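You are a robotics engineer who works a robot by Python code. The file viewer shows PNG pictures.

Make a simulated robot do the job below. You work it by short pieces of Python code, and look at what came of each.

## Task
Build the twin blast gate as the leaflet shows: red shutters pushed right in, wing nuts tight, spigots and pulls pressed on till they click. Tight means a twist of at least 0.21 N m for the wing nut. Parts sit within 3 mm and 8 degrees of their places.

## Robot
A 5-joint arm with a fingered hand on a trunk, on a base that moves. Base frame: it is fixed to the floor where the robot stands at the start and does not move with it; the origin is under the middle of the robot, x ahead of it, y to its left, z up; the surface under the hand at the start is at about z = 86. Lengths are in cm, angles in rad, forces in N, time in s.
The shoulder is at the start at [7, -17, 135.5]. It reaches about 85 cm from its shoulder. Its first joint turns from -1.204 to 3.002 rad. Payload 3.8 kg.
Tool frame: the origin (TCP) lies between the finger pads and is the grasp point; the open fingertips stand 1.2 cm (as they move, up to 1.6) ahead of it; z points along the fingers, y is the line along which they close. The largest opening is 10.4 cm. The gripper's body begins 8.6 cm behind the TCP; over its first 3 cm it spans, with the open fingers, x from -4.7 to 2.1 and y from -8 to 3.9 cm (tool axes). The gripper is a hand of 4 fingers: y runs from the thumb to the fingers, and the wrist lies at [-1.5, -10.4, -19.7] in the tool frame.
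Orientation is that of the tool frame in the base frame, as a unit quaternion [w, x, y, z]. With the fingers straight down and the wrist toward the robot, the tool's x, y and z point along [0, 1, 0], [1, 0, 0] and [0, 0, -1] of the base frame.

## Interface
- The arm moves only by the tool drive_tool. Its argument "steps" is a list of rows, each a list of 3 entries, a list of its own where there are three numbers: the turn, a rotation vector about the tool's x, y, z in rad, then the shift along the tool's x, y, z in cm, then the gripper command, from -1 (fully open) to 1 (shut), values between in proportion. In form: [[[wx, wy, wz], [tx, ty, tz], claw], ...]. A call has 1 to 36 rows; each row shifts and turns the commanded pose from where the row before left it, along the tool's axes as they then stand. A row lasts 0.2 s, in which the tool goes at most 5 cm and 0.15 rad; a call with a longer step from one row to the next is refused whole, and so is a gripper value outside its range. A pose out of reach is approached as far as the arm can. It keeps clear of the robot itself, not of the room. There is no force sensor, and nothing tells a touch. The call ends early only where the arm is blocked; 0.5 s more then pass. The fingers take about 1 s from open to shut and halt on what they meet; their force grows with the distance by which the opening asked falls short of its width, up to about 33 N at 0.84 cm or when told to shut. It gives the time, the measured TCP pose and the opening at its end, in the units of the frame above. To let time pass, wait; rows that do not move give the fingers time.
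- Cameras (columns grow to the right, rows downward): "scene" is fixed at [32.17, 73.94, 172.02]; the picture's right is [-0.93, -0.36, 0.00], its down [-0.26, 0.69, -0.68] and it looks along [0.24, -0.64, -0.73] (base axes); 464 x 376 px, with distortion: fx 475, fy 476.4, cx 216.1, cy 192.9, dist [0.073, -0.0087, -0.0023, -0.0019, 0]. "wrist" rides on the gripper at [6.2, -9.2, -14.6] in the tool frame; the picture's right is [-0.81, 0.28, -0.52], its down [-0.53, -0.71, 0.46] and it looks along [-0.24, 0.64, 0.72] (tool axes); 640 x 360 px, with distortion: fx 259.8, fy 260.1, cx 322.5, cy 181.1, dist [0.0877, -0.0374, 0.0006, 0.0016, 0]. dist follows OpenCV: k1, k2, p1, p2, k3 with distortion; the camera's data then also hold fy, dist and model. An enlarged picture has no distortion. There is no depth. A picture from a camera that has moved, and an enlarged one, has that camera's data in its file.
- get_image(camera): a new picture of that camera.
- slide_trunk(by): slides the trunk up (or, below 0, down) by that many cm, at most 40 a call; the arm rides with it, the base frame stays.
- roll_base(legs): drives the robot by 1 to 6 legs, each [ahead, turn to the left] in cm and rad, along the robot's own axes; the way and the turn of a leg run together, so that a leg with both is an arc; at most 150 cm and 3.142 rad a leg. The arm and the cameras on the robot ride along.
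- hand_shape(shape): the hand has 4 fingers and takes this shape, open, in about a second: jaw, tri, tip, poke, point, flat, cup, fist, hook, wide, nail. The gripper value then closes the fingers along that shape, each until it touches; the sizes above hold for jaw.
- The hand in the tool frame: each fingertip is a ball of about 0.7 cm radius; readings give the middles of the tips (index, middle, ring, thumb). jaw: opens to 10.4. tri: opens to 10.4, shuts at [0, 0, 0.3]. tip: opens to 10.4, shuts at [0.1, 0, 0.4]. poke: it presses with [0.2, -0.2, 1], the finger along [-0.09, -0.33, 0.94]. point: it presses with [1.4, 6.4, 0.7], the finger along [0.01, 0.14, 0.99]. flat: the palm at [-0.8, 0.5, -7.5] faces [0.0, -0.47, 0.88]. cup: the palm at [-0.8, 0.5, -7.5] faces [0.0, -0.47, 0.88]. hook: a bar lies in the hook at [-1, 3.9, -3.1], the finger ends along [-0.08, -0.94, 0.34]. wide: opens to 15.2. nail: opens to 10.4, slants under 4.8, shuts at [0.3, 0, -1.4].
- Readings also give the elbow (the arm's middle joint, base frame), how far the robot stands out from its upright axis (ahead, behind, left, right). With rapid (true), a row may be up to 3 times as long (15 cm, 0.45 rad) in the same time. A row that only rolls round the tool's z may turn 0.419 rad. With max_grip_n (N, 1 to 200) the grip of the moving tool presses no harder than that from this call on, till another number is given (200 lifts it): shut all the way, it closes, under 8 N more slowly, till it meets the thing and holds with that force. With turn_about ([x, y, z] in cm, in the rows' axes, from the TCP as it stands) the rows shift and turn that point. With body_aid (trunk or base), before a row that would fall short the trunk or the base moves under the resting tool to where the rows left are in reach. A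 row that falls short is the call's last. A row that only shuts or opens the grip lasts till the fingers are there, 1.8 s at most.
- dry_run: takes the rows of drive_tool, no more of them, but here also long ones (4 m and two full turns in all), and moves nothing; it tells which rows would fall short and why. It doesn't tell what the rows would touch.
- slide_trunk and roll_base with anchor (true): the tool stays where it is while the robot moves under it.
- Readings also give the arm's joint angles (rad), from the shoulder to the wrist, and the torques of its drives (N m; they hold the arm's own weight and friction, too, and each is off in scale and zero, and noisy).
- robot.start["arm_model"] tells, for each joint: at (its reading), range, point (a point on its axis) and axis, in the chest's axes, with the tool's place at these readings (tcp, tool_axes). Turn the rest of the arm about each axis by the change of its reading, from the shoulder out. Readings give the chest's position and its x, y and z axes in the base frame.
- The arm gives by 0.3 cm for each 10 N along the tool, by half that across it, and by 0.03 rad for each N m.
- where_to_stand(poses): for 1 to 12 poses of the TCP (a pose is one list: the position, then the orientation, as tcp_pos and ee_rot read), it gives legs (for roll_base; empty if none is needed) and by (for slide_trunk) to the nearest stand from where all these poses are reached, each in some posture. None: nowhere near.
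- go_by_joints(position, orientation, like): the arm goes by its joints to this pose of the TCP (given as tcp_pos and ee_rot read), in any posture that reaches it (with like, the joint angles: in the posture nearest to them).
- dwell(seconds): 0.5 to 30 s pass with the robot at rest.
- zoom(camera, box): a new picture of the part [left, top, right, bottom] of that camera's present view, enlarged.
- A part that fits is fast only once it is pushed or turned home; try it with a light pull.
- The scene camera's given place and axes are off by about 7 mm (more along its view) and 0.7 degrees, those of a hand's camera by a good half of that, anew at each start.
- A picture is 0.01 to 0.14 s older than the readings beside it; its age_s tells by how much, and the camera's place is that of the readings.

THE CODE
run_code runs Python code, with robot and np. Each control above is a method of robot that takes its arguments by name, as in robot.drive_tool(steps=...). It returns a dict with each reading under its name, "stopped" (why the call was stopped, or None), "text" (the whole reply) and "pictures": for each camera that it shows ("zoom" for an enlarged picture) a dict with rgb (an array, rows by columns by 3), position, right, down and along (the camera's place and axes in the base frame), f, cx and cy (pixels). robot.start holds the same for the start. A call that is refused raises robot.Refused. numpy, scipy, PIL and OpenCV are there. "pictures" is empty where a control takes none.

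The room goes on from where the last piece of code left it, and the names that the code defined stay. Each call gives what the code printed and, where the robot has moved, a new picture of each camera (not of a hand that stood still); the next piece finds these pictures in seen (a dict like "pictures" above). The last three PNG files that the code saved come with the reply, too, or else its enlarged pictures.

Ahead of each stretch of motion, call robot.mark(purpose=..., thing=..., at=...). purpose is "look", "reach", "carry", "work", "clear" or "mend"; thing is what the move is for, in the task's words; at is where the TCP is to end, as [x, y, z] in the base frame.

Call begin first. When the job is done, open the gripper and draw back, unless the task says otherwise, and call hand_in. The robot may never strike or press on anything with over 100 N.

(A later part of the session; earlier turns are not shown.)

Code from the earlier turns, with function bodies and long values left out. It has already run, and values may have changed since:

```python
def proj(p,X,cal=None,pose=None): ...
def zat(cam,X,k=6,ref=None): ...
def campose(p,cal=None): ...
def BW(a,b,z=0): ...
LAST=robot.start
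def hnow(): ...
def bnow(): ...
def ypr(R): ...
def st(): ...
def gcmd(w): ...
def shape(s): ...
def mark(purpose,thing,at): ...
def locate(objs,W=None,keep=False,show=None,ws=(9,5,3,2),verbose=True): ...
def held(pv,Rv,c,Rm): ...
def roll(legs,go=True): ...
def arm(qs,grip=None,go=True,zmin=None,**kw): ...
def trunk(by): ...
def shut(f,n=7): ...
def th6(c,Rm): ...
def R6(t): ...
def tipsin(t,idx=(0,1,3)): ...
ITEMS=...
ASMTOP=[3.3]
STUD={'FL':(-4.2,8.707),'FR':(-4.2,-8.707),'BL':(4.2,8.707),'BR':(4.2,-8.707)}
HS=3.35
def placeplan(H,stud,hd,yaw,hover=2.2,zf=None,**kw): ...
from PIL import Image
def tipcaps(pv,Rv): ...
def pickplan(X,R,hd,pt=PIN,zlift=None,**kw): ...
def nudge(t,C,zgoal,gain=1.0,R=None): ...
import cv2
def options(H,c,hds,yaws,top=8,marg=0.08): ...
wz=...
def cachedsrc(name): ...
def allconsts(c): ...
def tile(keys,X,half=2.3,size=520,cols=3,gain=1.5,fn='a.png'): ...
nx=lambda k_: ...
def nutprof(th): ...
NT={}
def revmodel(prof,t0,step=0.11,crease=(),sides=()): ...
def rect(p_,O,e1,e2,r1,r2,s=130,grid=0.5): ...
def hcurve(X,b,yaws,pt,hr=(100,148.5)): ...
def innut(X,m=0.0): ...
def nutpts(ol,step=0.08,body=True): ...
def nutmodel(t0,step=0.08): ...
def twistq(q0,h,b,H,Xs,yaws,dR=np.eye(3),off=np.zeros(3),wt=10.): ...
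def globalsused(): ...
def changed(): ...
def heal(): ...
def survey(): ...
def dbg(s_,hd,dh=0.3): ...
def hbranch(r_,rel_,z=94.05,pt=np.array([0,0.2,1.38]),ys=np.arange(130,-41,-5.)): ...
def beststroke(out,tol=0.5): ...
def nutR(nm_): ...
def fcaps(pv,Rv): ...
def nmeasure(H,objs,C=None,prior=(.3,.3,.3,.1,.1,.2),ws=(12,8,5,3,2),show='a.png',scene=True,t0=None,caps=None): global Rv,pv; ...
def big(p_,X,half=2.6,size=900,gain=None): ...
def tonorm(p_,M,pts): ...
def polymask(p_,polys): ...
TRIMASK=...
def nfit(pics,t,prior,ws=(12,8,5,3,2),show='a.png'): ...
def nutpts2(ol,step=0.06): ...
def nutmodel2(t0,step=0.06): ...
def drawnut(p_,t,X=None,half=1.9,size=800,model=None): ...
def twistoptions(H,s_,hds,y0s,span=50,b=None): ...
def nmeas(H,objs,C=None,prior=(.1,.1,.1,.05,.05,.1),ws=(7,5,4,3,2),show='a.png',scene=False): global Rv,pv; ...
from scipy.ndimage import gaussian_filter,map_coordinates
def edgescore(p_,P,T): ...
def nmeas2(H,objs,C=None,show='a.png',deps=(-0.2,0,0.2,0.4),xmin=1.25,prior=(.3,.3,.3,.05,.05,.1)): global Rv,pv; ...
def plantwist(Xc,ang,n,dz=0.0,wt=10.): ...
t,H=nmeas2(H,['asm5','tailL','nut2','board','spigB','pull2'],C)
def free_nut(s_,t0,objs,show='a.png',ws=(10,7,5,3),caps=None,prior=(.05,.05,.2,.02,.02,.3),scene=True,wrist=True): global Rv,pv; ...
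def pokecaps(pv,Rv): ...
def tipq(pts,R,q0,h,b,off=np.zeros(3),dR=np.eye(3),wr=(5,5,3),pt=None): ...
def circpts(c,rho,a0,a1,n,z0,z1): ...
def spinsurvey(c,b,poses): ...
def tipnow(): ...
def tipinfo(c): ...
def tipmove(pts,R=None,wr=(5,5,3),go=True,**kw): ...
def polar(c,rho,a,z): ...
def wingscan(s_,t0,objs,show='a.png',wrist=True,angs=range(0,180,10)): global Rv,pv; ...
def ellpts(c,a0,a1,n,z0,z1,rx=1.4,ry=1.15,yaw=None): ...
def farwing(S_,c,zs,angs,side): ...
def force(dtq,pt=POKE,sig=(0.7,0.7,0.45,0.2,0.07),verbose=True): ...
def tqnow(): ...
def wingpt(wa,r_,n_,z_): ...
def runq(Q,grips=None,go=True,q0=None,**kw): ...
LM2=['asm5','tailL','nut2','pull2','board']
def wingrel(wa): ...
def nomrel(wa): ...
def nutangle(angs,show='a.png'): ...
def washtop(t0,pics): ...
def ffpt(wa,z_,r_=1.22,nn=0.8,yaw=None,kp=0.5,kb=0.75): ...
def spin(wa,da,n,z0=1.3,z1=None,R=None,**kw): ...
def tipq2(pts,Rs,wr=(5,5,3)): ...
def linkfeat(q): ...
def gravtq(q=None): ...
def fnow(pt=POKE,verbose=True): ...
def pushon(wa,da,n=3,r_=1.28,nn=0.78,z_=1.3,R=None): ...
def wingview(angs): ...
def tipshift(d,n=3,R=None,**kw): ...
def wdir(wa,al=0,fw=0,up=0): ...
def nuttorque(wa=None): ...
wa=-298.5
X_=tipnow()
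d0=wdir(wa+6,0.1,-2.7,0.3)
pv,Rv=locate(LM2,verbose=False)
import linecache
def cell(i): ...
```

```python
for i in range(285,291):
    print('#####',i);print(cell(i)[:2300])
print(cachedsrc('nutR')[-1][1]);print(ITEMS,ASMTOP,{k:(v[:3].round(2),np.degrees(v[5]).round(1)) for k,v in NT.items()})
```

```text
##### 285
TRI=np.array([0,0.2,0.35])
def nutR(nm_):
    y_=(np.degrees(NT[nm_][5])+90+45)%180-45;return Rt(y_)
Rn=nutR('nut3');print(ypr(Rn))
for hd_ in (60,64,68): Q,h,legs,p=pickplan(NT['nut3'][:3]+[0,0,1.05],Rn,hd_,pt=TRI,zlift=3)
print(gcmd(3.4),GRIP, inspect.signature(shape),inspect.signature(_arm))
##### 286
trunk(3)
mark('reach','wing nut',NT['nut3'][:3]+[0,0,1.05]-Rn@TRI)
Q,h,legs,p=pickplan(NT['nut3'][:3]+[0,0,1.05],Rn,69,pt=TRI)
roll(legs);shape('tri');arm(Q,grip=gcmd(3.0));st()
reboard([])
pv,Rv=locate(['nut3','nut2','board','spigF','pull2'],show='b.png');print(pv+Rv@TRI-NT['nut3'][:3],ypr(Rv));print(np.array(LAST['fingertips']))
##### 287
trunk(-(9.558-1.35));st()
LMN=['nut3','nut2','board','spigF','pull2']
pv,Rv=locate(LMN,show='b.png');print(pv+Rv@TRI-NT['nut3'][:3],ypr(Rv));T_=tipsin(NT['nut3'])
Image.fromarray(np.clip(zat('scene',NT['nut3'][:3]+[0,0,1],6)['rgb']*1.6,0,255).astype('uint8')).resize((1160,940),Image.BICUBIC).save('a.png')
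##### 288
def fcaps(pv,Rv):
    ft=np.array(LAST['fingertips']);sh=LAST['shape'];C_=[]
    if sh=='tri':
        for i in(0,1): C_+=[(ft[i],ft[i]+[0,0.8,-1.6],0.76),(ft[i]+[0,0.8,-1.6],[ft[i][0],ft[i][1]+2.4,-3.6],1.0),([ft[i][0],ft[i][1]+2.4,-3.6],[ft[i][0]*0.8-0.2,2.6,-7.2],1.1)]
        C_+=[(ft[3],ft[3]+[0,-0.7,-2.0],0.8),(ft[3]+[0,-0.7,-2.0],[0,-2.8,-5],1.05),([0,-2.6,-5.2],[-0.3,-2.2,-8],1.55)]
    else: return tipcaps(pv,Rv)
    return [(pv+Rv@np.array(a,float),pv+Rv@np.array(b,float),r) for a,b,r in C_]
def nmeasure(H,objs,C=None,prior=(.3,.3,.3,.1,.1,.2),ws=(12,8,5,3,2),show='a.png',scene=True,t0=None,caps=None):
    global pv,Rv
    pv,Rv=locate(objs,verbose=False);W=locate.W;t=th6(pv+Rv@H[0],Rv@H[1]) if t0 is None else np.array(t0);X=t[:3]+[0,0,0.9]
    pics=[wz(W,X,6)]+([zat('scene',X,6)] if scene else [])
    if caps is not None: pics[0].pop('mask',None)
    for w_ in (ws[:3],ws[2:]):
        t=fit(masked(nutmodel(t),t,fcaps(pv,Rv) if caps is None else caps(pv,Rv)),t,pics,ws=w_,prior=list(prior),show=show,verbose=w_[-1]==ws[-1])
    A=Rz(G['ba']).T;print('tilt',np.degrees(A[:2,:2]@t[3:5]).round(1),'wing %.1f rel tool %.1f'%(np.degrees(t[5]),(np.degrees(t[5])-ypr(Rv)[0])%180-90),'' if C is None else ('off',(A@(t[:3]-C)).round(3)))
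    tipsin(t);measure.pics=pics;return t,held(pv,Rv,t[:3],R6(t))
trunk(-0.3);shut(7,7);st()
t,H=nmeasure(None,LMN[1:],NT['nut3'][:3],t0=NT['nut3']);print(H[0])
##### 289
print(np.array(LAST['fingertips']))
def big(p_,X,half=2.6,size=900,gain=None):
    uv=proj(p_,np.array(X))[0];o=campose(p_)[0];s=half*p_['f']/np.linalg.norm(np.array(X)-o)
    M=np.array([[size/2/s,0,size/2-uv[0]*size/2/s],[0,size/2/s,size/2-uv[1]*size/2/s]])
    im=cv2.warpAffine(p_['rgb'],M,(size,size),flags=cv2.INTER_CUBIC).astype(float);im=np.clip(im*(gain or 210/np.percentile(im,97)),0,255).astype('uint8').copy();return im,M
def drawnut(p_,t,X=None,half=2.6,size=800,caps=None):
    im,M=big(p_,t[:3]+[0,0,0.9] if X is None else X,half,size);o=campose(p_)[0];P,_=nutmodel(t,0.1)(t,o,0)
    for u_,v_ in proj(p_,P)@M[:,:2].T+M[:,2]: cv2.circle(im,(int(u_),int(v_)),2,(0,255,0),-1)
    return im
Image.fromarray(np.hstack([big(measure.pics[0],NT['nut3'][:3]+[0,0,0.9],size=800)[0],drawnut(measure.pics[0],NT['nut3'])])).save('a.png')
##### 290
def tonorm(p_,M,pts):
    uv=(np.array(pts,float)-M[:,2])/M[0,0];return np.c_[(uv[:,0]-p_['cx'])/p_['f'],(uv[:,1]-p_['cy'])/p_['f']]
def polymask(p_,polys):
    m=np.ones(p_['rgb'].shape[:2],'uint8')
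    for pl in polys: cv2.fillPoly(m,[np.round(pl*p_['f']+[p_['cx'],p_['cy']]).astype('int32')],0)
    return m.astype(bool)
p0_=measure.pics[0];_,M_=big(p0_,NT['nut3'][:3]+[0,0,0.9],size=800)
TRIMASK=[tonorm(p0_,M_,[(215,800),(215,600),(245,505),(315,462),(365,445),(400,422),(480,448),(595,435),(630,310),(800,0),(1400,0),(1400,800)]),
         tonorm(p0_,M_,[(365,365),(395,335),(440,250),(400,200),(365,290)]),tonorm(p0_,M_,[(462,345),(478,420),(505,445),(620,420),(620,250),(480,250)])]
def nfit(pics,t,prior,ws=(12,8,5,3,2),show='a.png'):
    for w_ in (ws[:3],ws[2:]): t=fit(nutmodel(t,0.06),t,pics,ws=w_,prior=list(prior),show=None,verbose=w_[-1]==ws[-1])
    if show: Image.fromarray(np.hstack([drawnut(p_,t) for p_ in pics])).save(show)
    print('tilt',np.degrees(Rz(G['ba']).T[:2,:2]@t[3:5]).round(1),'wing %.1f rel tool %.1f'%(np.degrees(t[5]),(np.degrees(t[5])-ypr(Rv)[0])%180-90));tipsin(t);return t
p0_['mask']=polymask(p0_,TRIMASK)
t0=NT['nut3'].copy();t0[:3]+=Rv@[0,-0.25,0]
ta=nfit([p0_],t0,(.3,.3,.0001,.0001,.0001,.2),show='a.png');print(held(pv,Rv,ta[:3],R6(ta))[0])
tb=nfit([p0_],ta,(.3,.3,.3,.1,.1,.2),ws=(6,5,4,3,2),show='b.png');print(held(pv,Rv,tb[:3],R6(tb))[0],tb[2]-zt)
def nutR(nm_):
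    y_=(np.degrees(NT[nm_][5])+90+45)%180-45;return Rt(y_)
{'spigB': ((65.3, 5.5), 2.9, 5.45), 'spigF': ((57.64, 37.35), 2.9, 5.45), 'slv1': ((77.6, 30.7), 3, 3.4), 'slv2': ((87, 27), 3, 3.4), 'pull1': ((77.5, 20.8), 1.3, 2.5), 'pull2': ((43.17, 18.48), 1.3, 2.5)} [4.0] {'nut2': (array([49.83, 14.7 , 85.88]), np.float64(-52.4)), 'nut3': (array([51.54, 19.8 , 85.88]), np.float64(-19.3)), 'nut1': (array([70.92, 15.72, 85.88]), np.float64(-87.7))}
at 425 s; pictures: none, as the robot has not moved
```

```python
ASMTOP[0]=4.3
TRI=np.array([0,0.03,0.35])
Rn=nutR('nut2');print(ypr(Rn))
for hd_ in (54,58,62,66): Q,h,legs,p=pickplan(NT['nut2'][:3]+[0,0,1.05],Rn,hd_,pt=TRI,zlift=1.5)
H0n=H
print(H[0],np.round(H[1],2))
twistoptions(H,'BL',range(39,57,3),None)
twistoptions(H,'FR',range(21,39,3),None)
twistoptions(H,'BR',range(18,36,3),None)
```

```text
[37.582  0.     0.   ]
roll first q [-1.09  2.26  2.22 -0.87  2.5 ] h 125.6 (now 139.7) [0.2 5.9] (np.float64(25.167117313605736), 'swbox') {'table': 13.0, 'wall': 43.7, 'leaflet': 22.4, 'asm': 3.7} zend 102.9
arm first q [-1.09  2.26  2.22 -0.87  2.5 ] h 125.6 (now 139.7) [0.2 5.9] (np.float64(25.16849920815512), 'swbox') {'table': 13.3, 'wall': 43.6, 'leaflet': 22.6, 'asm': 4.1} zend 102.9
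roll first q [-1.07  2.07  2.21 -0.89  2.37] h 126.7 (now 139.7) [0.3 6.4] (np.float64(25.11971563681896), 'swbox') {'table': 13.0, 'wall': 43.7, 'leaflet': 22.4, 'asm': 3.7} zend 101.8
arm first q [-1.07  2.07  2.21 -0.89  2.37] h 126.7 (now 139.7) [0.3 6.4] (np.float64(25.150371775506976), 'swbox') {'table': 13.2, 'wall': 41.6, 'leaflet': 22.3, 'asm': 4.0} zend 101.8
roll first q [-1.05  1.87  2.2  -0.89  2.23] h 128.1 (now 139.7) [0.5 7.1] (np.float64(25.26403447028823), 'swbox') {'table': 13.0, 'wall': 43.7, 'leaflet': 22.4, 'asm': 3.7} zend 100.4
arm first q [-1.05  1.87  2.2  -0.89  2.23] h 128.1 (now 139.7) [0.5 7.1] (np.float64(23.74752411969054), 'leaflet') {'table': 13.1, 'wall': 39.8, 'leaflet': 20.0, 'asm': 3.9} zend 100.4
roll first q [-1.01  1.64  2.16 -0.88  2.05] h 130.0 (now 139.7) [0.6 8.2] (np.float64(25.407899025823617), 'leaflet') {'table': 13.0, 'wall': 43.7, 'leaflet': 22.4, 'asm': 3.7, 'pull2': 10.5} zend 98.5
arm first q [-1.01  1.64  2.16 -0.88  2.05] h 130.0 (now 139.7) [0.6 8.2] (np.float64(19.561548518011623), 'leaflet') {'table': 13.0, 'wall': 38.2, 'leaflet': 17.7, 'asm': 3.7} zend 98.5
[-0.241  0.01   1.254] [[-0.98  0.19  0.11]
 [ 0.19  0.98  0.06]
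 [-0.1   0.08 -0.99]]
hd  39  120:119.3 110:121.6 100:124.0 90:126.1 80:127.9 70:129.3 60:130.2 50:130.7 40:130.8 30:130.7 20:131.1 -10:138.0 -20:129.8
hd  42  120:124.4 110:126.0 100:127.8 90:129.5 80:130.9 70:132.1 60:132.9 50:133.3 40:133.2 30:132.8 20:132.7 10:134.0 -10:140.3 -20:134.1
hd  45  120:127.9 110:129.2 100:130.7 90:132.2 80:133.6 70:134.7 60:135.4 50:135.8 40:135.7 30:135.1 20:134.4 10:134.8 -10:142.1 -20:137.4 -30:132.5
hd  48  120:130.6 110:131.8 100:133.2 90:134.6 80:135.9 70:136.9 60:137.7 50:138.2 40:138.1 30:137.5 20:136.4 10:135.8 -10:143.5 -20:139.9 -30:136.5 -40:132.7
hd  51  120:132.8 110:133.9 100:135.3 90:136.6 80:137.9 70:139.1 60:139.9 50:140.5 40:140.6 30:140.1 20:138.8 10:137.2 0:148.0 -10:144.5 -20:142.0 -30:139.7 -40:137.4
hd  54  120:134.7 110:135.8 100:137.1 90:138.5 80:139.8 70:141.0 60:142.0 50:142.8 40:143.2 30:143.1 20:142.0 10:139.5 0:147.2 -10:145.3 -20:143.8 -30:142.4 -40:141.1
hd  21  120:129.3 110:129.7 100:130.5 90:131.5 80:132.4 70:133.2 60:133.7 50:134.0 40:133.8 30:133.0 20:131.6 -10:138.7
hd  24  120:132.4 110:132.6 100:133.2 90:134.0 80:134.8 70:135.5 60:136.0 50:136.3 40:136.2 30:135.6 20:134.4 10:132.2 -10:138.1
hd  27  110:134.9 100:135.5 90:136.1 80:136.9 70:137.6 60:138.1 50:138.5 40:138.6 30:138.3 20:137.5 10:135.8 0:144.0 -10:137.0
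hd  30  100:137.3 90:138.0 80:138.7 70:139.5 60:140.1 50:140.6 40:140.9 30:141.1 20:141.1 10:141.9 -10:134.9
hd  33  90:139.6 80:140.4 70:141.2 60:141.9 50:142.6 40:143.3 30:144.0 20:145.3
hd  36  80:141.9 70:142.8 60:143.7 50:144.6 40:145.6 30:147.0
hd  18  120:109.2 110:113.5 100:117.1 90:120.2 80:122.8 70:125.0 60:126.7 50:127.9 40:128.6 30:128.8 20:128.7 10:128.7 0:129.6 -20:139.7 -30:129.5
hd  21  120:121.6 110:122.1 100:123.5 90:125.3 80:127.1 70:128.7 60:130.0 50:130.9 40:131.5 30:131.5 20:131.2 10:130.7 0:131.0 -20:141.4 -30:133.4
hd  24  120:126.3 110:126.6 100:127.6 90:128.9 80:130.3 70:131.7 60:132.8 50:133.6 40:134.1 30:134.1 20:133.6 10:132.8 0:132.4 -20:142.5 -30:136.2 -40:129.9
hd  27  120:129.5 110:129.8 100:130.6 90:131.7 80:133.0 70:134.2 60:135.2 50:136.0 40:136.5 30:136.6 20:136.1 10:135.1 0:134.0 -10:134.5 -20:143.2 -30:138.3 -40:133.8
hd  30  110:132.2 100:133.0 90:134.0 80:135.2 70:136.4 60:137.4 50:138.3 40:138.8 30:139.0 20:138.7 10:137.6 0:136.0 -10:135.3 -30:140.0 -40:136.8
hd  33  100:135.0 90:136.0 80:137.2 70:138.3 60:139.4 50:140.3 40:141.0 30:141.4 20:141.4 10:140.7 0:138.9 -10:136.5 -30:141.3 -40:139.2
at 425 s; pictures: none, as the robot has not moved
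```

```python
mark('reach','wing nut',NT['nut2'][:3]+[0,0,1.05]-Rn@TRI)
Q,h,legs,p=pickplan(NT['nut2'][:3]+[0,0,1.05],Rn,65,pt=TRI)
roll(legs);shape('tri');arm(Q,grip=gcmd(3.0));st()
LMN=['nut2','board','spigF','pull2','nut1']
pv,Rv=locate(LMN,show='b.png');print(pv+Rv@TRI-NT['nut2'][:3],ypr(Rv));print(np.array(LAST['fingertips']))
```

```text
roll first q [-1.02  1.7   2.18 -0.89  2.1 ] h 129.5 (now 139.7) [0.6 7.9] (np.float64(24.6924076989911), 'leaflet') {'table': 11.5, 'wall': 43.7, 'leaflet': 21.7, 'asm': 2.2, 'pull2': 9.0} zend 97.5
arm first q [-1.02  1.7   2.18 -0.89  2.1 ] h 129.5 (now 139.7) [0.6 7.9] (np.float64(20.050715450238016), 'leaflet') {'table': 11.5, 'wall': 38.6, 'leaflet': 17.6, 'asm': 2.3} zend 97.5
t 429.7 tcp [49.94 14.75 97.59] ypr [37.433 -0.052  0.153] w 2.96 q [-1.019  1.7    2.176 -0.888  2.1  ] h 139.77 base [-1.27   1.04  64.919] moderr [ 0.185  0.229 -0.019] [ 0.002 -0.     0.   ] tq [ 4.92  7.11  1.09 -0.22  0.27]
vis [49.838 14.656 97.603] [37.473 -0.058  0.057] adj [ 0.283 -1.574  1.876  0.014  0.024  0.049] n [('nut2', 133), ('board', 133), ('spigF', 117), ('pull2', 55)] med 0.27 inl 0.94
[ 0.031 -0.022 11.373] [37.473 -0.058  0.057]
[[ 0.82  2.21  0.45]
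 [-0.85  2.24  0.39]
 [-2.46 -0.72 -5.62]
 [ 0.04 -2.18  0.28]]
at 430 s; pictures: scene, wrist, b.png
```

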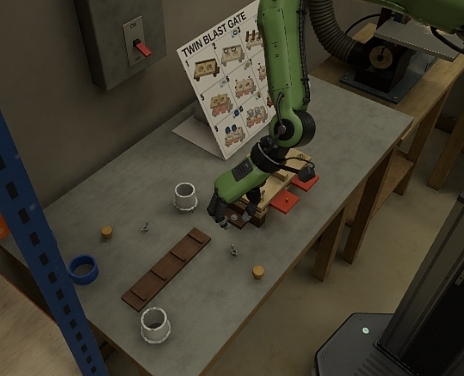

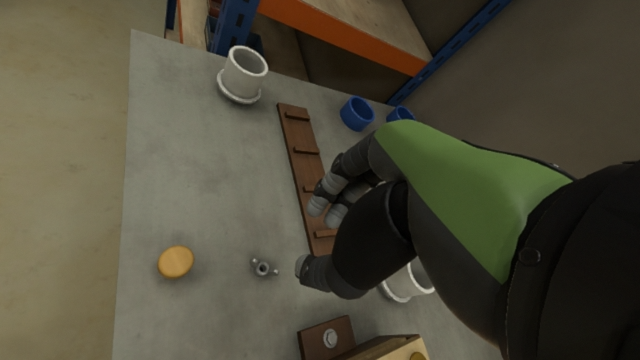

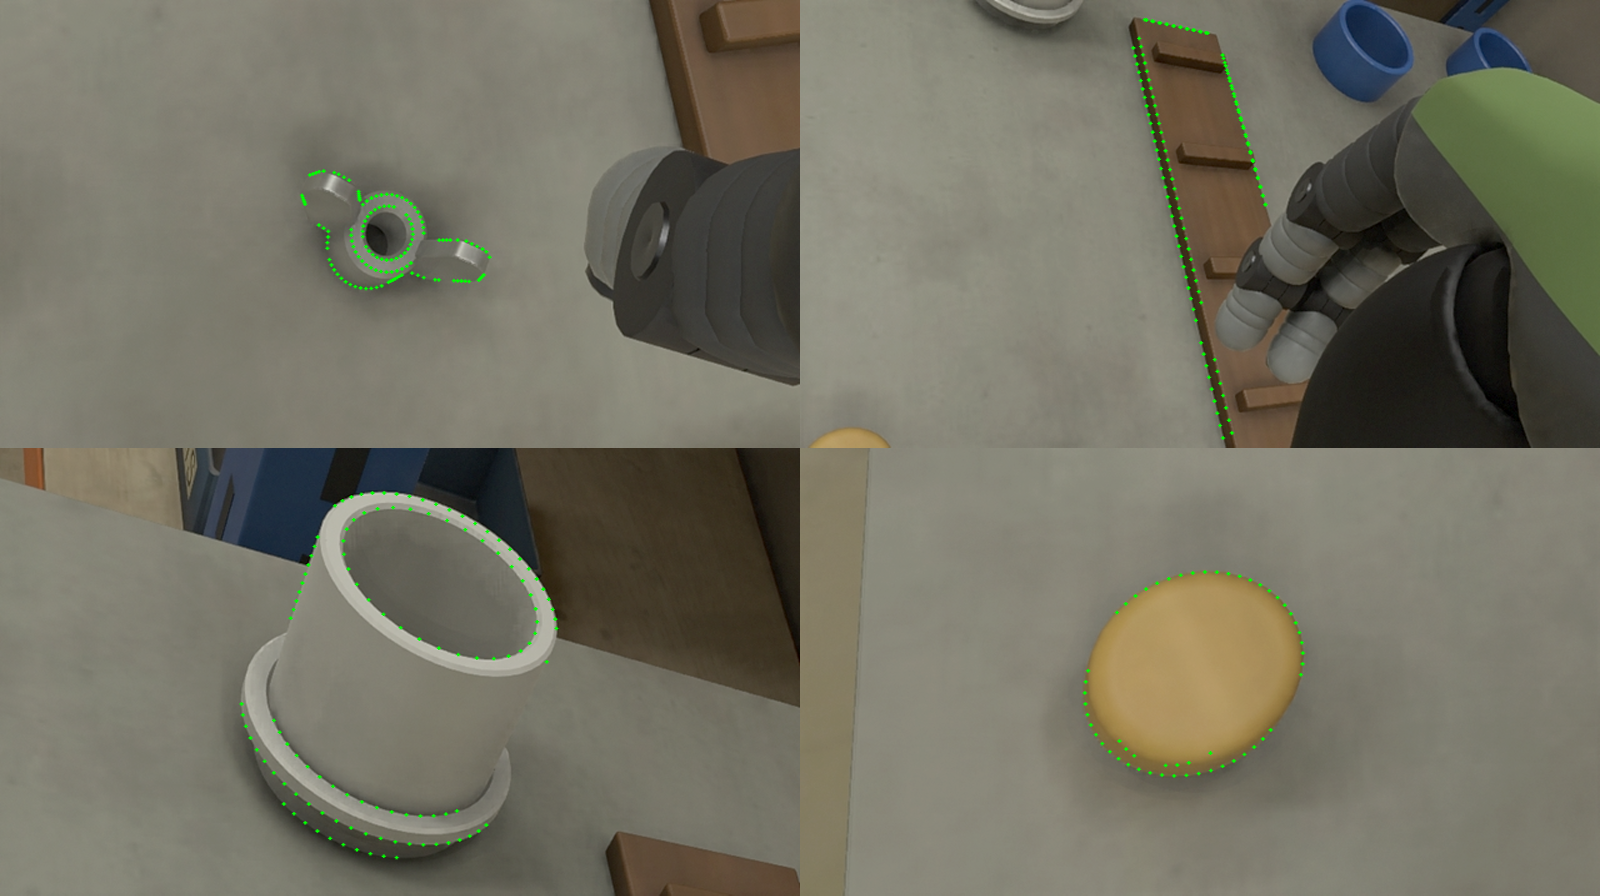

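```python
trunk(-(11.373-1.17));st()
LMN=['nut2','board','spigF','pull2']
pv,Rv=locate(LMN,verbose=False);print(pv+Rv@TRI-NT['nut2'][:3],ypr(Rv));T_=tipsin(NT['nut2'])
Image.fromarray(np.hstack([drawnut(wz(locate.W,NT['nut2'][:3]+[0,0,0.9],6),NT['nut2'],half=3.2),drawnut(zat('scene',NT['nut2'][:3]+[0,0,1],6),NT['nut2'],half=4,model=nutmodel)])).save('a.png')
```

```text
t 431.4 tcp [49.96 14.67 87.3 ] ypr [37.433 -0.103  0.051] w 3.04 q [-1.019  1.702  2.173 -0.885  2.1  ] h 129.63 base [-1.17   1.18  64.924] moderr [ 0.011 -0.028 -0.164] [ 0.002 -0.001 -0.002] tq [ 5.63  6.4   1.15 -0.18  0.2 ]
[ 0.094 -0.048  1.127] [37.553  0.012  0.017]
tips in part frame [[-0.72, 2.23, 1.02], [0.95, 2.26, 1.08], [0.05, -2.16, 1.2]]
at 431 s; pictures: scene, wrist, a.png
```

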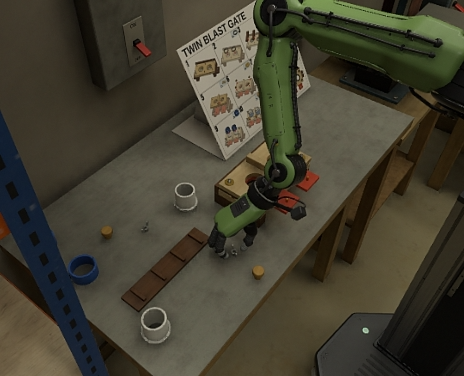

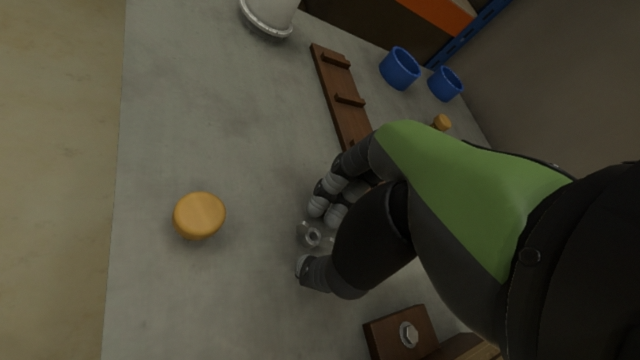

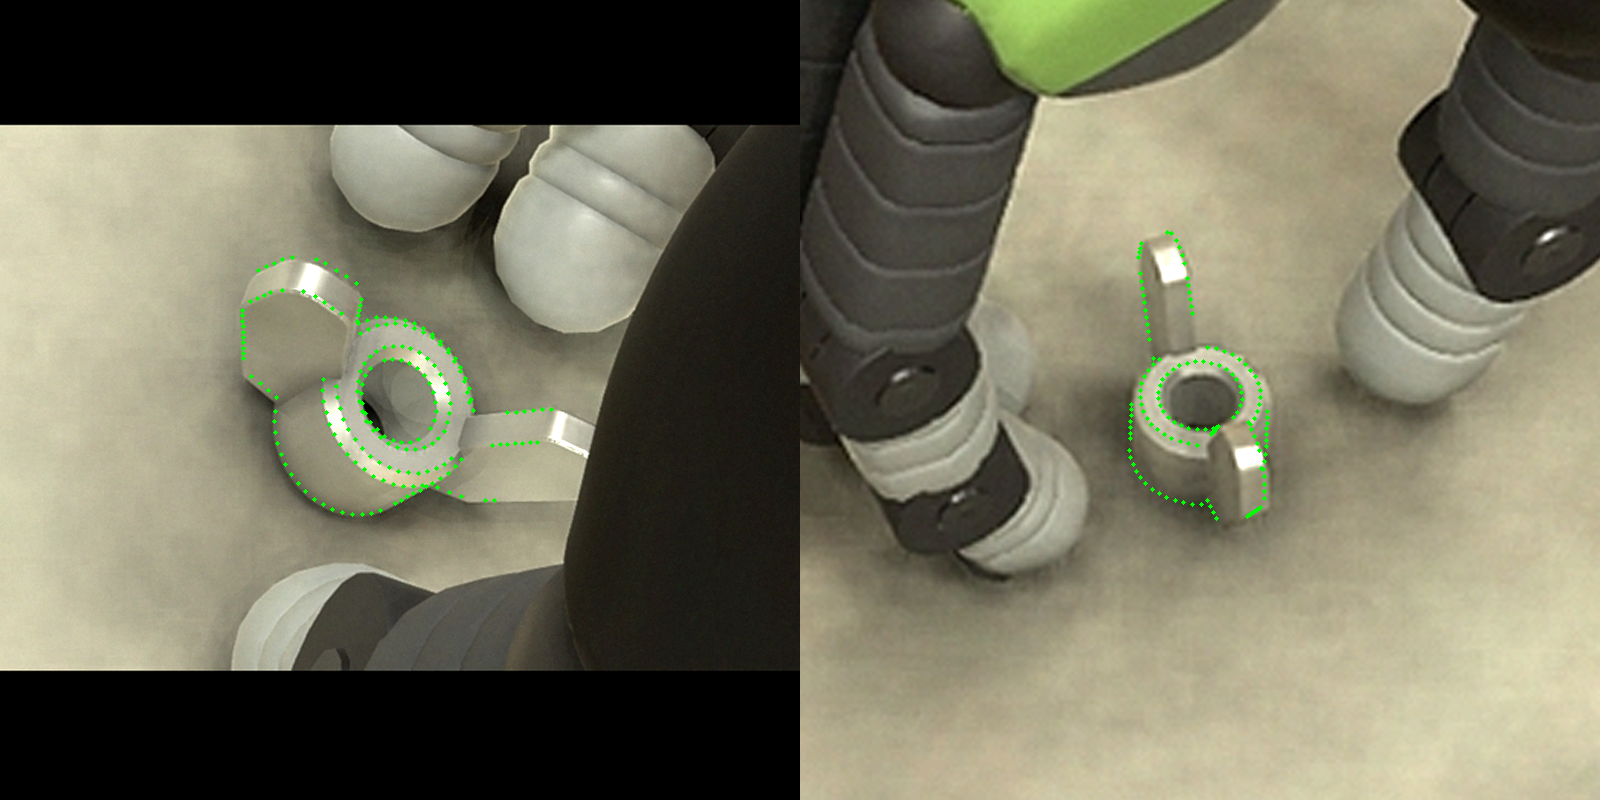

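```python
trunk(-0.17);shut(7,7);st()
H=held(pv+[0,0,-0.17],Rv,NT['nut2'][:3],R6(NT['nut2']))
t,H=nmeas2(H,LMN[1:],NT['nut2'][:3],deps=(-0.2,0,0.2))
```

```text
t 434.1 tcp [49.68 14.63 87.23] ypr [37.433  0.153  0.052] w 0.33 q [-1.025  1.71   2.175 -0.885  2.11 ] h 129.37 base [-1.36   1.12  64.919] moderr [0.071 0.022 0.069] [ 0.001 -0.001 -0.001] tq [ 4.37  6.86  0.74 -0.3   0.28]
scores [(np.float64(6.77), -0.18), (np.float64(6.74), -0.18), (np.float64(6.04), 0.29)]
tilt [ 2.7 -0.3] wing -57.5 rel tool -5.0 ('off', array([-0.282, -0.091,  0.213])) H [ 0.148 -0.104  1.164]
tips in part frame [[-0.85, 0.73, 0.7], [1.01, 0.62, 0.83], [0.22, -1.27, 0.91]]
at 434 s; pictures: scene, wrist, a.png
```

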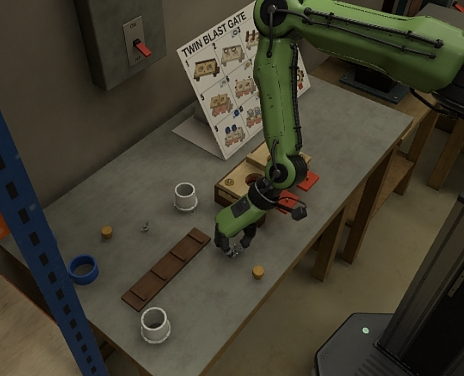

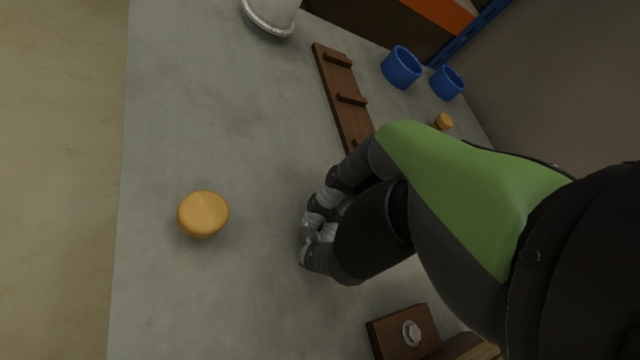

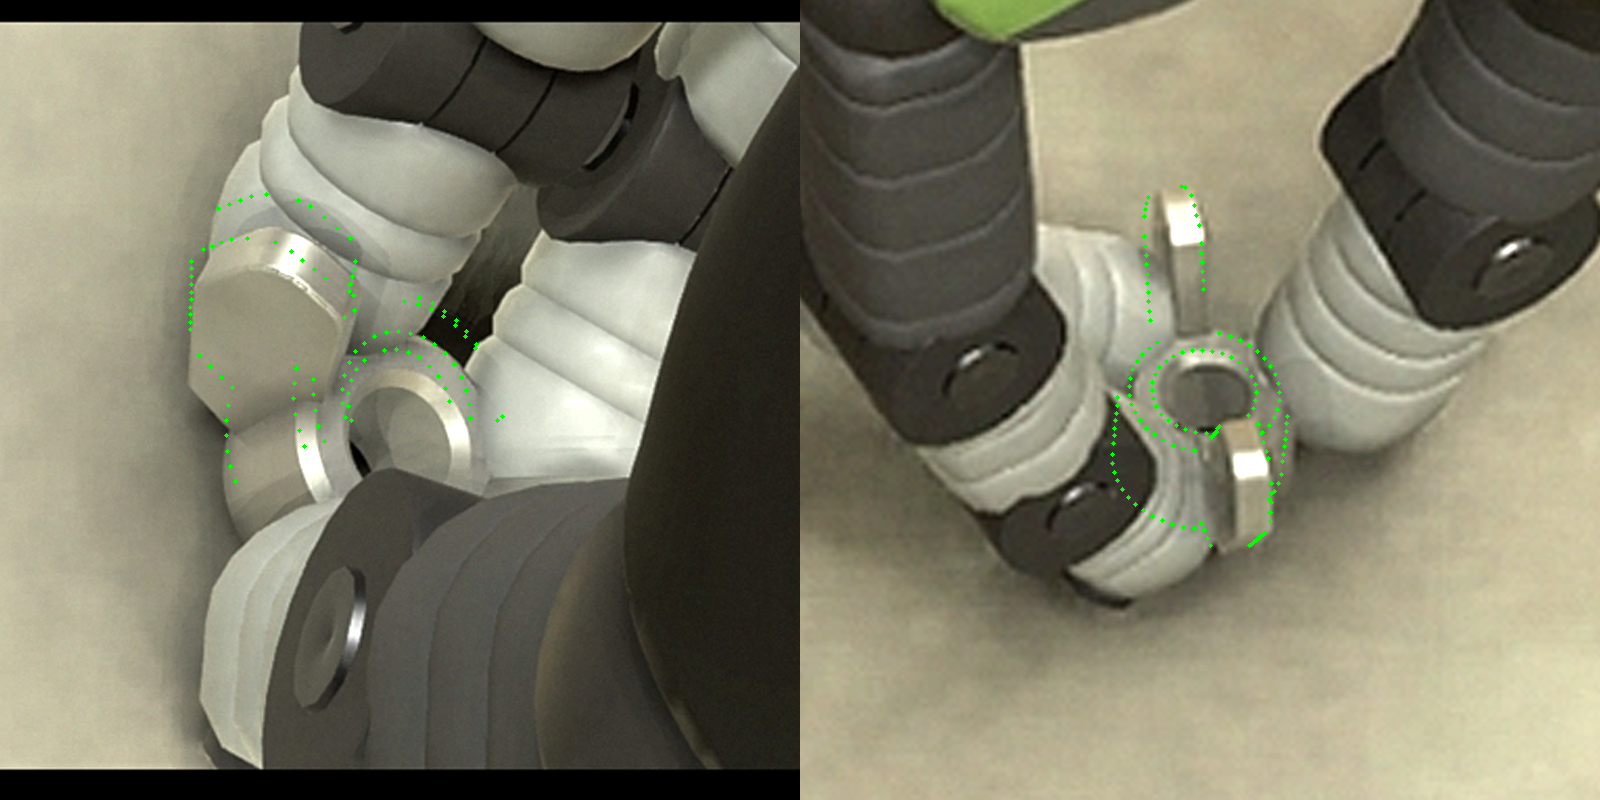

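```python
def nsearch(H,objs,C=None,rng=0.45,step=0.15,yaws=(-10,0,10),show='a.png',prior=(.3,.3,.3,.05,.05,.1),deps=(-0.25,0,0.25)):
    global pv,Rv
    pv,Rv=locate(objs,verbose=False);W=locate.W;t=th6(pv+Rv@H[0],Rv@H[1]);X=t[:3]+[0,0,0.9];p_=wz(W,X,6);p_['mask']=polymask(p_,TRIMASK);o_=campose(p_)[0];best=[]
    for dy_ in yaws:
        t0=t.copy();t0[5]+=np.radians(dy_);P,T=nutmodel2(t0)(t0,o_,0)
        for dx in np.arange(-rng,rng+.01,step/3):
            for dy in np.arange(-rng,rng+.01,step/3):
                d=Rv@[dx,dy,0];uv=proj(p_,P+d);best.append((dx,dy,dy_,d,P,T))
    g=gaussian_filter(p_['rgb'].astype(float),(1.5,1.5,0));gy,gx=np.gradient(g,axis=(0,1));sc=[]
    for dx,dy,dy_,d,P,T in best:
        uv=proj(p_,P+d);tv=proj(p_,P+d+0.01*T)-uv;n_=np.c_[-tv[:,1],tv[:,0]];n_/=np.linalg.norm(n_,axis=1)[:,None]+1e-9
        i_=np.clip(uv[:,1].astype(int),0,g.shape[0]-1);j_=np.clip(uv[:,0].astype(int),0,g.shape[1]-1);k_=p_['mask'][i_,j_]
        e=np.linalg.norm(gx[i_,j_]*n_[:,:1]+gy[i_,j_]*n_[:,1:],axis=1);sc.append(np.sum(np.sqrt(e[k_]))/(k_.sum()+15))
    i=int(np.argmax(sc));dx,dy,dy_,d,_,_=best[i];print('coarse',round(dx,2),round(dy,2),dy_);t[:3]+=d;t[5]+=np.radians(dy_)
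    return nmeas2(held(pv,Rv,t[:3],R6(t)),objs,C,show=show,deps=deps,prior=prior)
t0=NT['nut2'].copy();H=held(pv,Rv,t0[:3],R6(t0))
t,H=nsearch(H,LMN[1:],NT['nut2'][:3],rng=0.6)
```

```text
coarse 0.0 -0.35 -10
scores [(np.float64(6.12), -0.33), (np.float64(8.41), -0.02), (np.float64(6.3), 0.41)]
tilt [-0.4  1.4] wing -57.1 rel tool -4.6 ('off', array([-0.23 , -0.286,  0.004])) H [-0.007 -0.235  1.373]
tips in part frame [[-1.01, 0.81, 0.97], [0.86, 0.68, 1.07], [0.06, -1.21, 1.04]]
at 434 s; pictures: a.png
```

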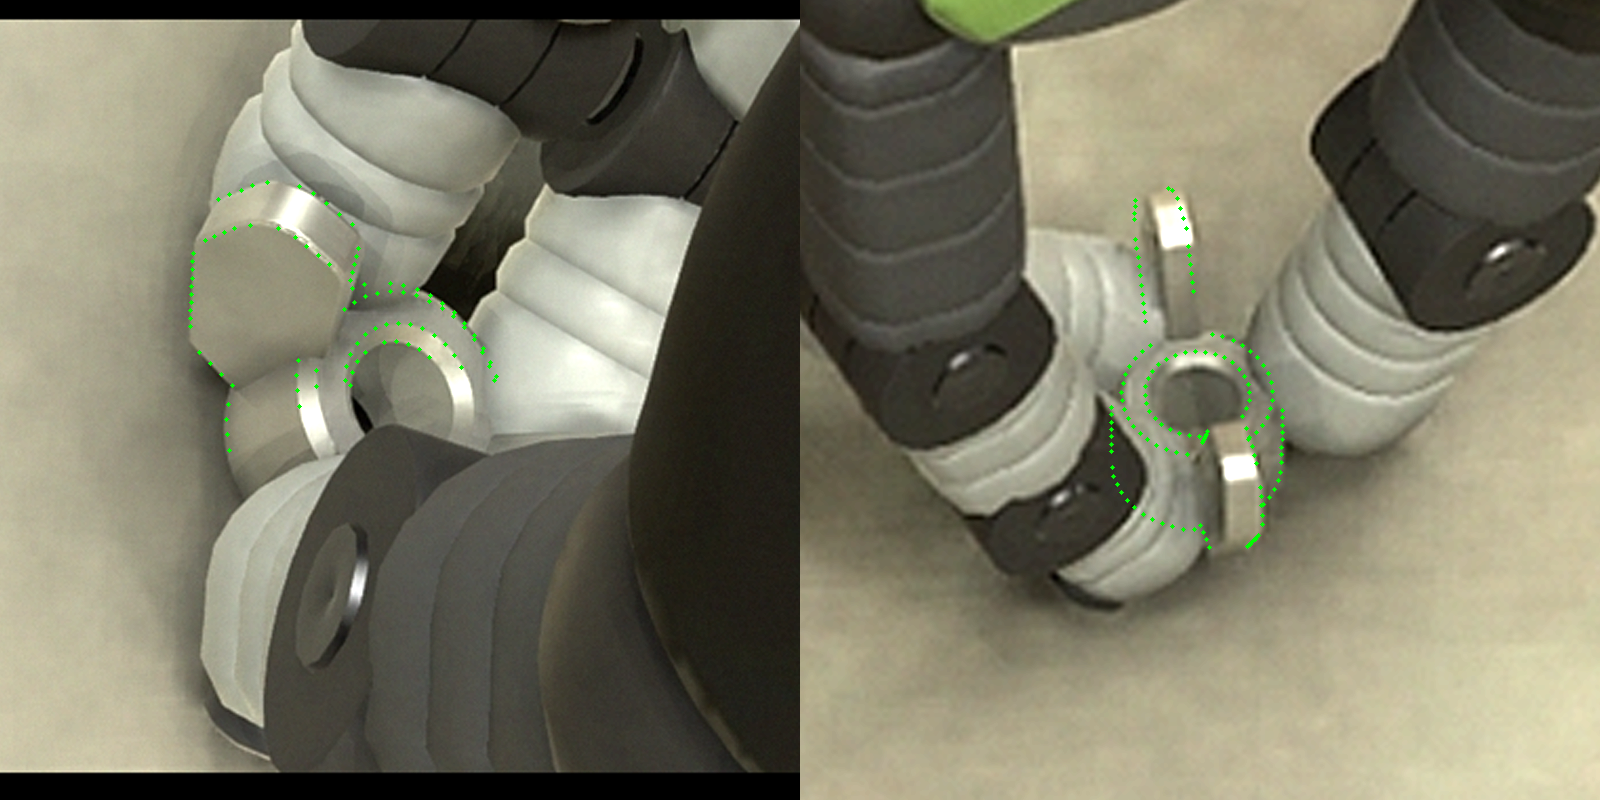

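```python
C=BW(*STUD['BL'],HS)
for hd_ in (44,48):
    b_=np.r_[bnow()[:2],np.radians(hd_)];print(hd_)
    spinsurvey(np.r_[C[:2],C[2]+0.5],b_,[(20,0,0),(35,0,0),(50,0,0),(68,0,0)])
    Q,h,legs,p=placeplan(H,'BL',hd_,68,hover=2.0)
```

```text
44
20 0 0 none
35 0 0 h 134.6 [-0.96  1.91  2.02 -0.55  2.04] range [0.11 0.29 0.13 0.17 0.3 ] dev [0.  1.5 3.6 2.4] step 0.10
50 0 0 h 134.7 [-0.91  1.83  1.94 -0.3   1.74] range [0.12 0.33 0.19 0.32 0.31] dev [0.  4.4 6.3 7.6] step 0.21
68 0 0 h 134.4 [-0.9   1.83  1.83  0.    1.5 ] range [0.09 0.26 0.18 0.4  0.34] dev [0.  7.2 4.5 7.9] step 0.20
q [-0.89  1.82  1.85 -0.02  1.48] h 136.8 lift 7.4 [0.8 3. ] (np.float64(15.49231654135985), 'leaflet') {'table': 7.0, 'wall': 34.9, 'leaflet': 13.3, 'asm': 0.9}
48
20 0 0 h 137.2 [-1.1   1.95  2.03 -0.77  2.37] range [0.08 0.21 0.1  0.14 0.21] dev [0.  0.6 2.3 2.3] step 0.09
35 0 0 h 137.0 [-0.96  1.74  1.98 -0.55  1.93] range [0.12 0.29 0.14 0.23 0.3 ] dev [0.  2.3 3.7 4.6] step 0.13
50 0 0 h 137.5 [-0.92  1.68  1.89 -0.3   1.65] range [0.19 0.31 0.18 0.37 0.31] dev [0.  8.9 6.4 8.6] step 0.19
68 0 0 h 137.3 [-0.93  1.7   1.78  0.    1.42] range [0.19 0.3  0.2  0.39 0.21] dev [0.  8.7 7.3 7.7] step 0.20
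q [-0.91  1.68  1.79 -0.02  1.4 ] h 139.8 lift 10.4 [0.8 2.9] (np.float64(15.492610012383532), 'leaflet') {'table': 9.1, 'wall': 34.9, 'leaflet': 13.3, 'asm': 0.9}
at 434 s; pictures: none, as the robot has not moved
```

```python
Q,h,legs,p=placeplan(H,'BL',45,68,hover=1.8)
mark('carry','wing nut',p-[0,0,2.3])
trunk(h-hnow());arm(Q);roll(legs);st()
LM=['asm5','tailL','pull2','board','spigF']
t,H=nmeas2(H,LM,C,deps=(-0.25,0,0.25))
```

```text
q [-0.89  1.78  1.83 -0.02  1.46] h 137.3 lift 8.0 [0.8 3. ] (np.float64(15.399455225854512), 'leaflet') {'table': 7.4, 'wall': 34.9, 'leaflet': 13.2, 'asm': 0.7}
t 439.5 tcp [56.02  1.52 97.25] ypr [67.991 -0.828 -0.656] w 0.17 q [-0.894  1.782  1.834 -0.026  1.457] h 137.3 base [-1.2    1.14  45.012] moderr [-0.137  0.136 -0.106] [-0.001  0.004 -0.   ] tq [6.65 8.99 0.15 0.03 0.3 ]
scores [(np.float64(5.87), -0.29), (np.float64(9.07), 0.04), (np.float64(8.51), 0.3)]
tilt [-1.8  0.8] wing -26.4 rel tool -4.5 ('off', array([-0.007,  0.075,  1.759])) H [ 0.016 -0.212  1.415]
tips in part frame [[-0.99, 0.76, 1.03], [0.9, 0.73, 1.09], [0.05, -1.09, 1.12]]
at 440 s; pictures: scene, wrist, a.png
```

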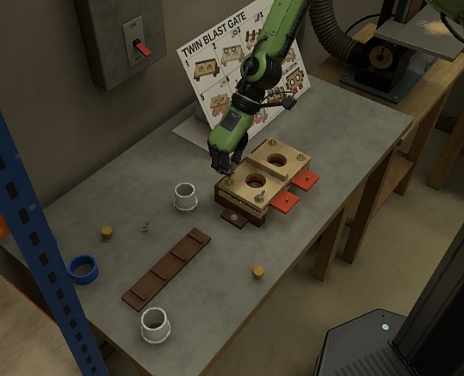

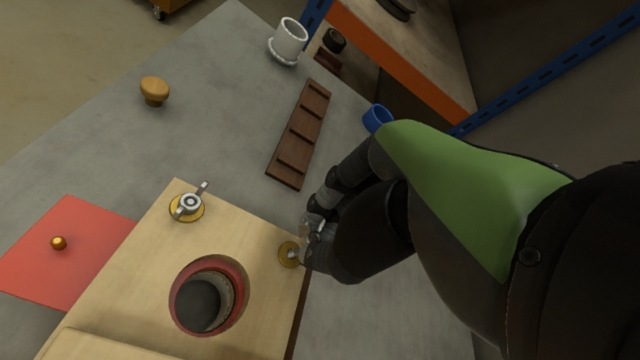

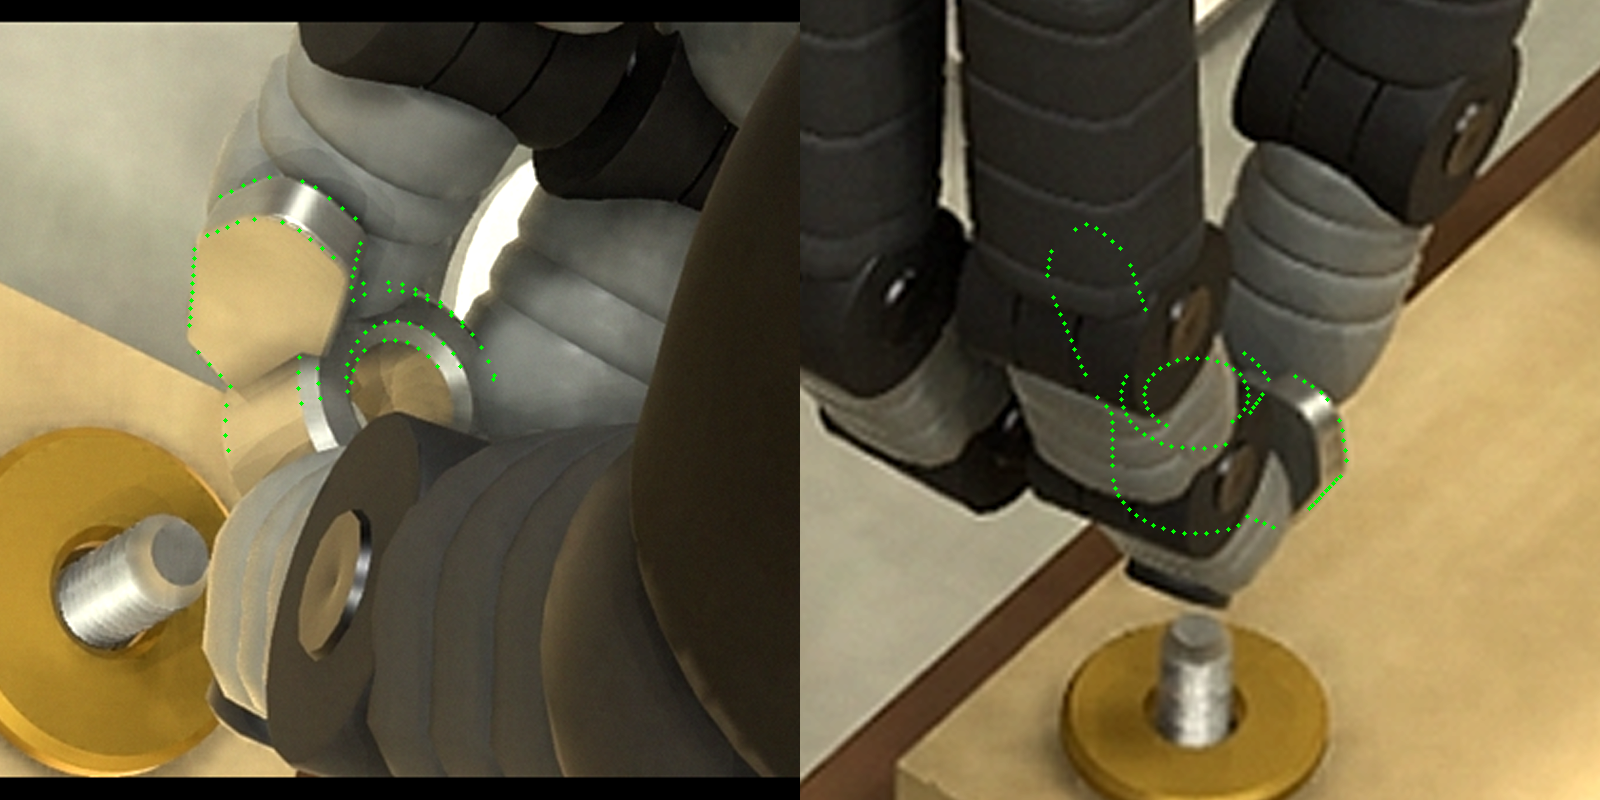

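```python
t,H=nmeas2(H,LM+['sBL'],C,deps=(-0.15,0,0.15),show=None)
ims=[]
for p_ in (wz(locate.W,C,6),zat('scene',C,6)):
    im,M_=big(p_,C,1.5,700);a_=np.linspace(0,2*np.pi,30)
    for r_,z_ in((0.2,0),(0.29,-0.12),(0.29,-0.95)):
        for u_,v_ in proj(p_,C+np.c_[r_*np.cos(a_),r_*np.sin(a_),z_+0*a_])@M_[:,:2].T+M_[:,2]: cv2.circle(im,(int(u_),int(v_)),2,(0,255,0),-1)
    ims.append(im)
Image.fromarray(np.hstack(ims)).save('a.png')
```

```text
scores [(np.float64(9.44), -0.01), (np.float64(9.45), -0.01), (np.float64(8.77), 0.26)]
tilt [-2.3 -0.2] wing -27.0 rel tool -5.1 ('off', array([0.01 , 0.059, 1.782])) H [ 0.    -0.225  1.4  ]
tips in part frame [[-0.99, 0.76, 1.03], [0.89, 0.75, 1.06], [0.07, -1.08, 1.1]]
at 440 s; pictures: a.png
```

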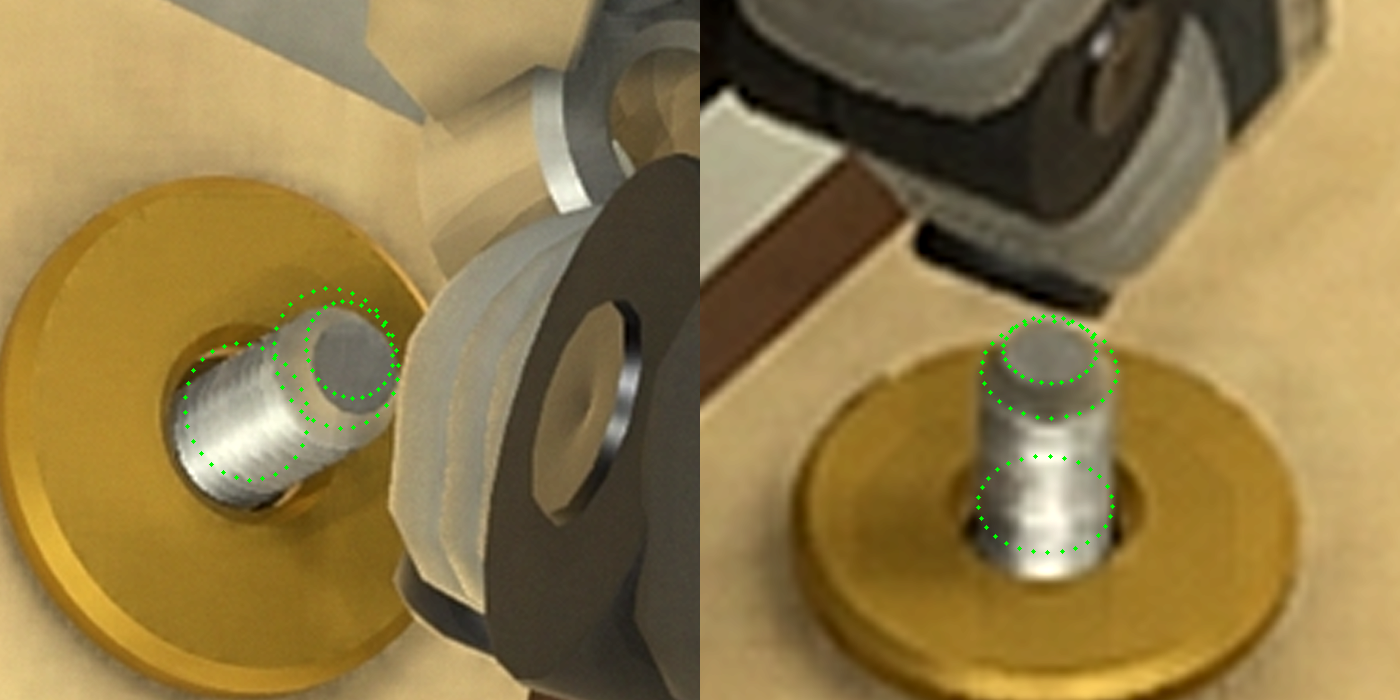

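```python
Cw=C+np.array([0.015,-0.06,0])
nudge(t,Cw,0.22,0.95)
t,H=nmeas2(H,LM+['sBL'],Cw,deps=(-0.15,0,0.15))
```

```text
t 441.2 tcp [56.03  1.36 95.82] ypr [68.104 -0.827 -0.657] w 0.17 q [-0.895  1.778  1.833 -0.024  1.454] h 135.77 base [-1.26   1.18  45.049] moderr [-0.004 -0.005  0.087] [-0.001  0.002  0.001] tq [6.52 8.18 0.12 0.03 0.23]
scores [(np.float64(5.41), -0.15), (np.float64(6.63), 0.09), (np.float64(6.63), 0.09)]
tilt [-1.7  1.2] wing -26.3 rel tool -4.4 ('off', array([0.023, 0.053, 0.118])) H [-0.    -0.175  1.483]
tips in part frame [[-1.01, 0.72, 1.09], [0.88, 0.69, 1.16], [0.03, -1.13, 1.19]]
at 441 s; pictures: scene, wrist, a.png
```

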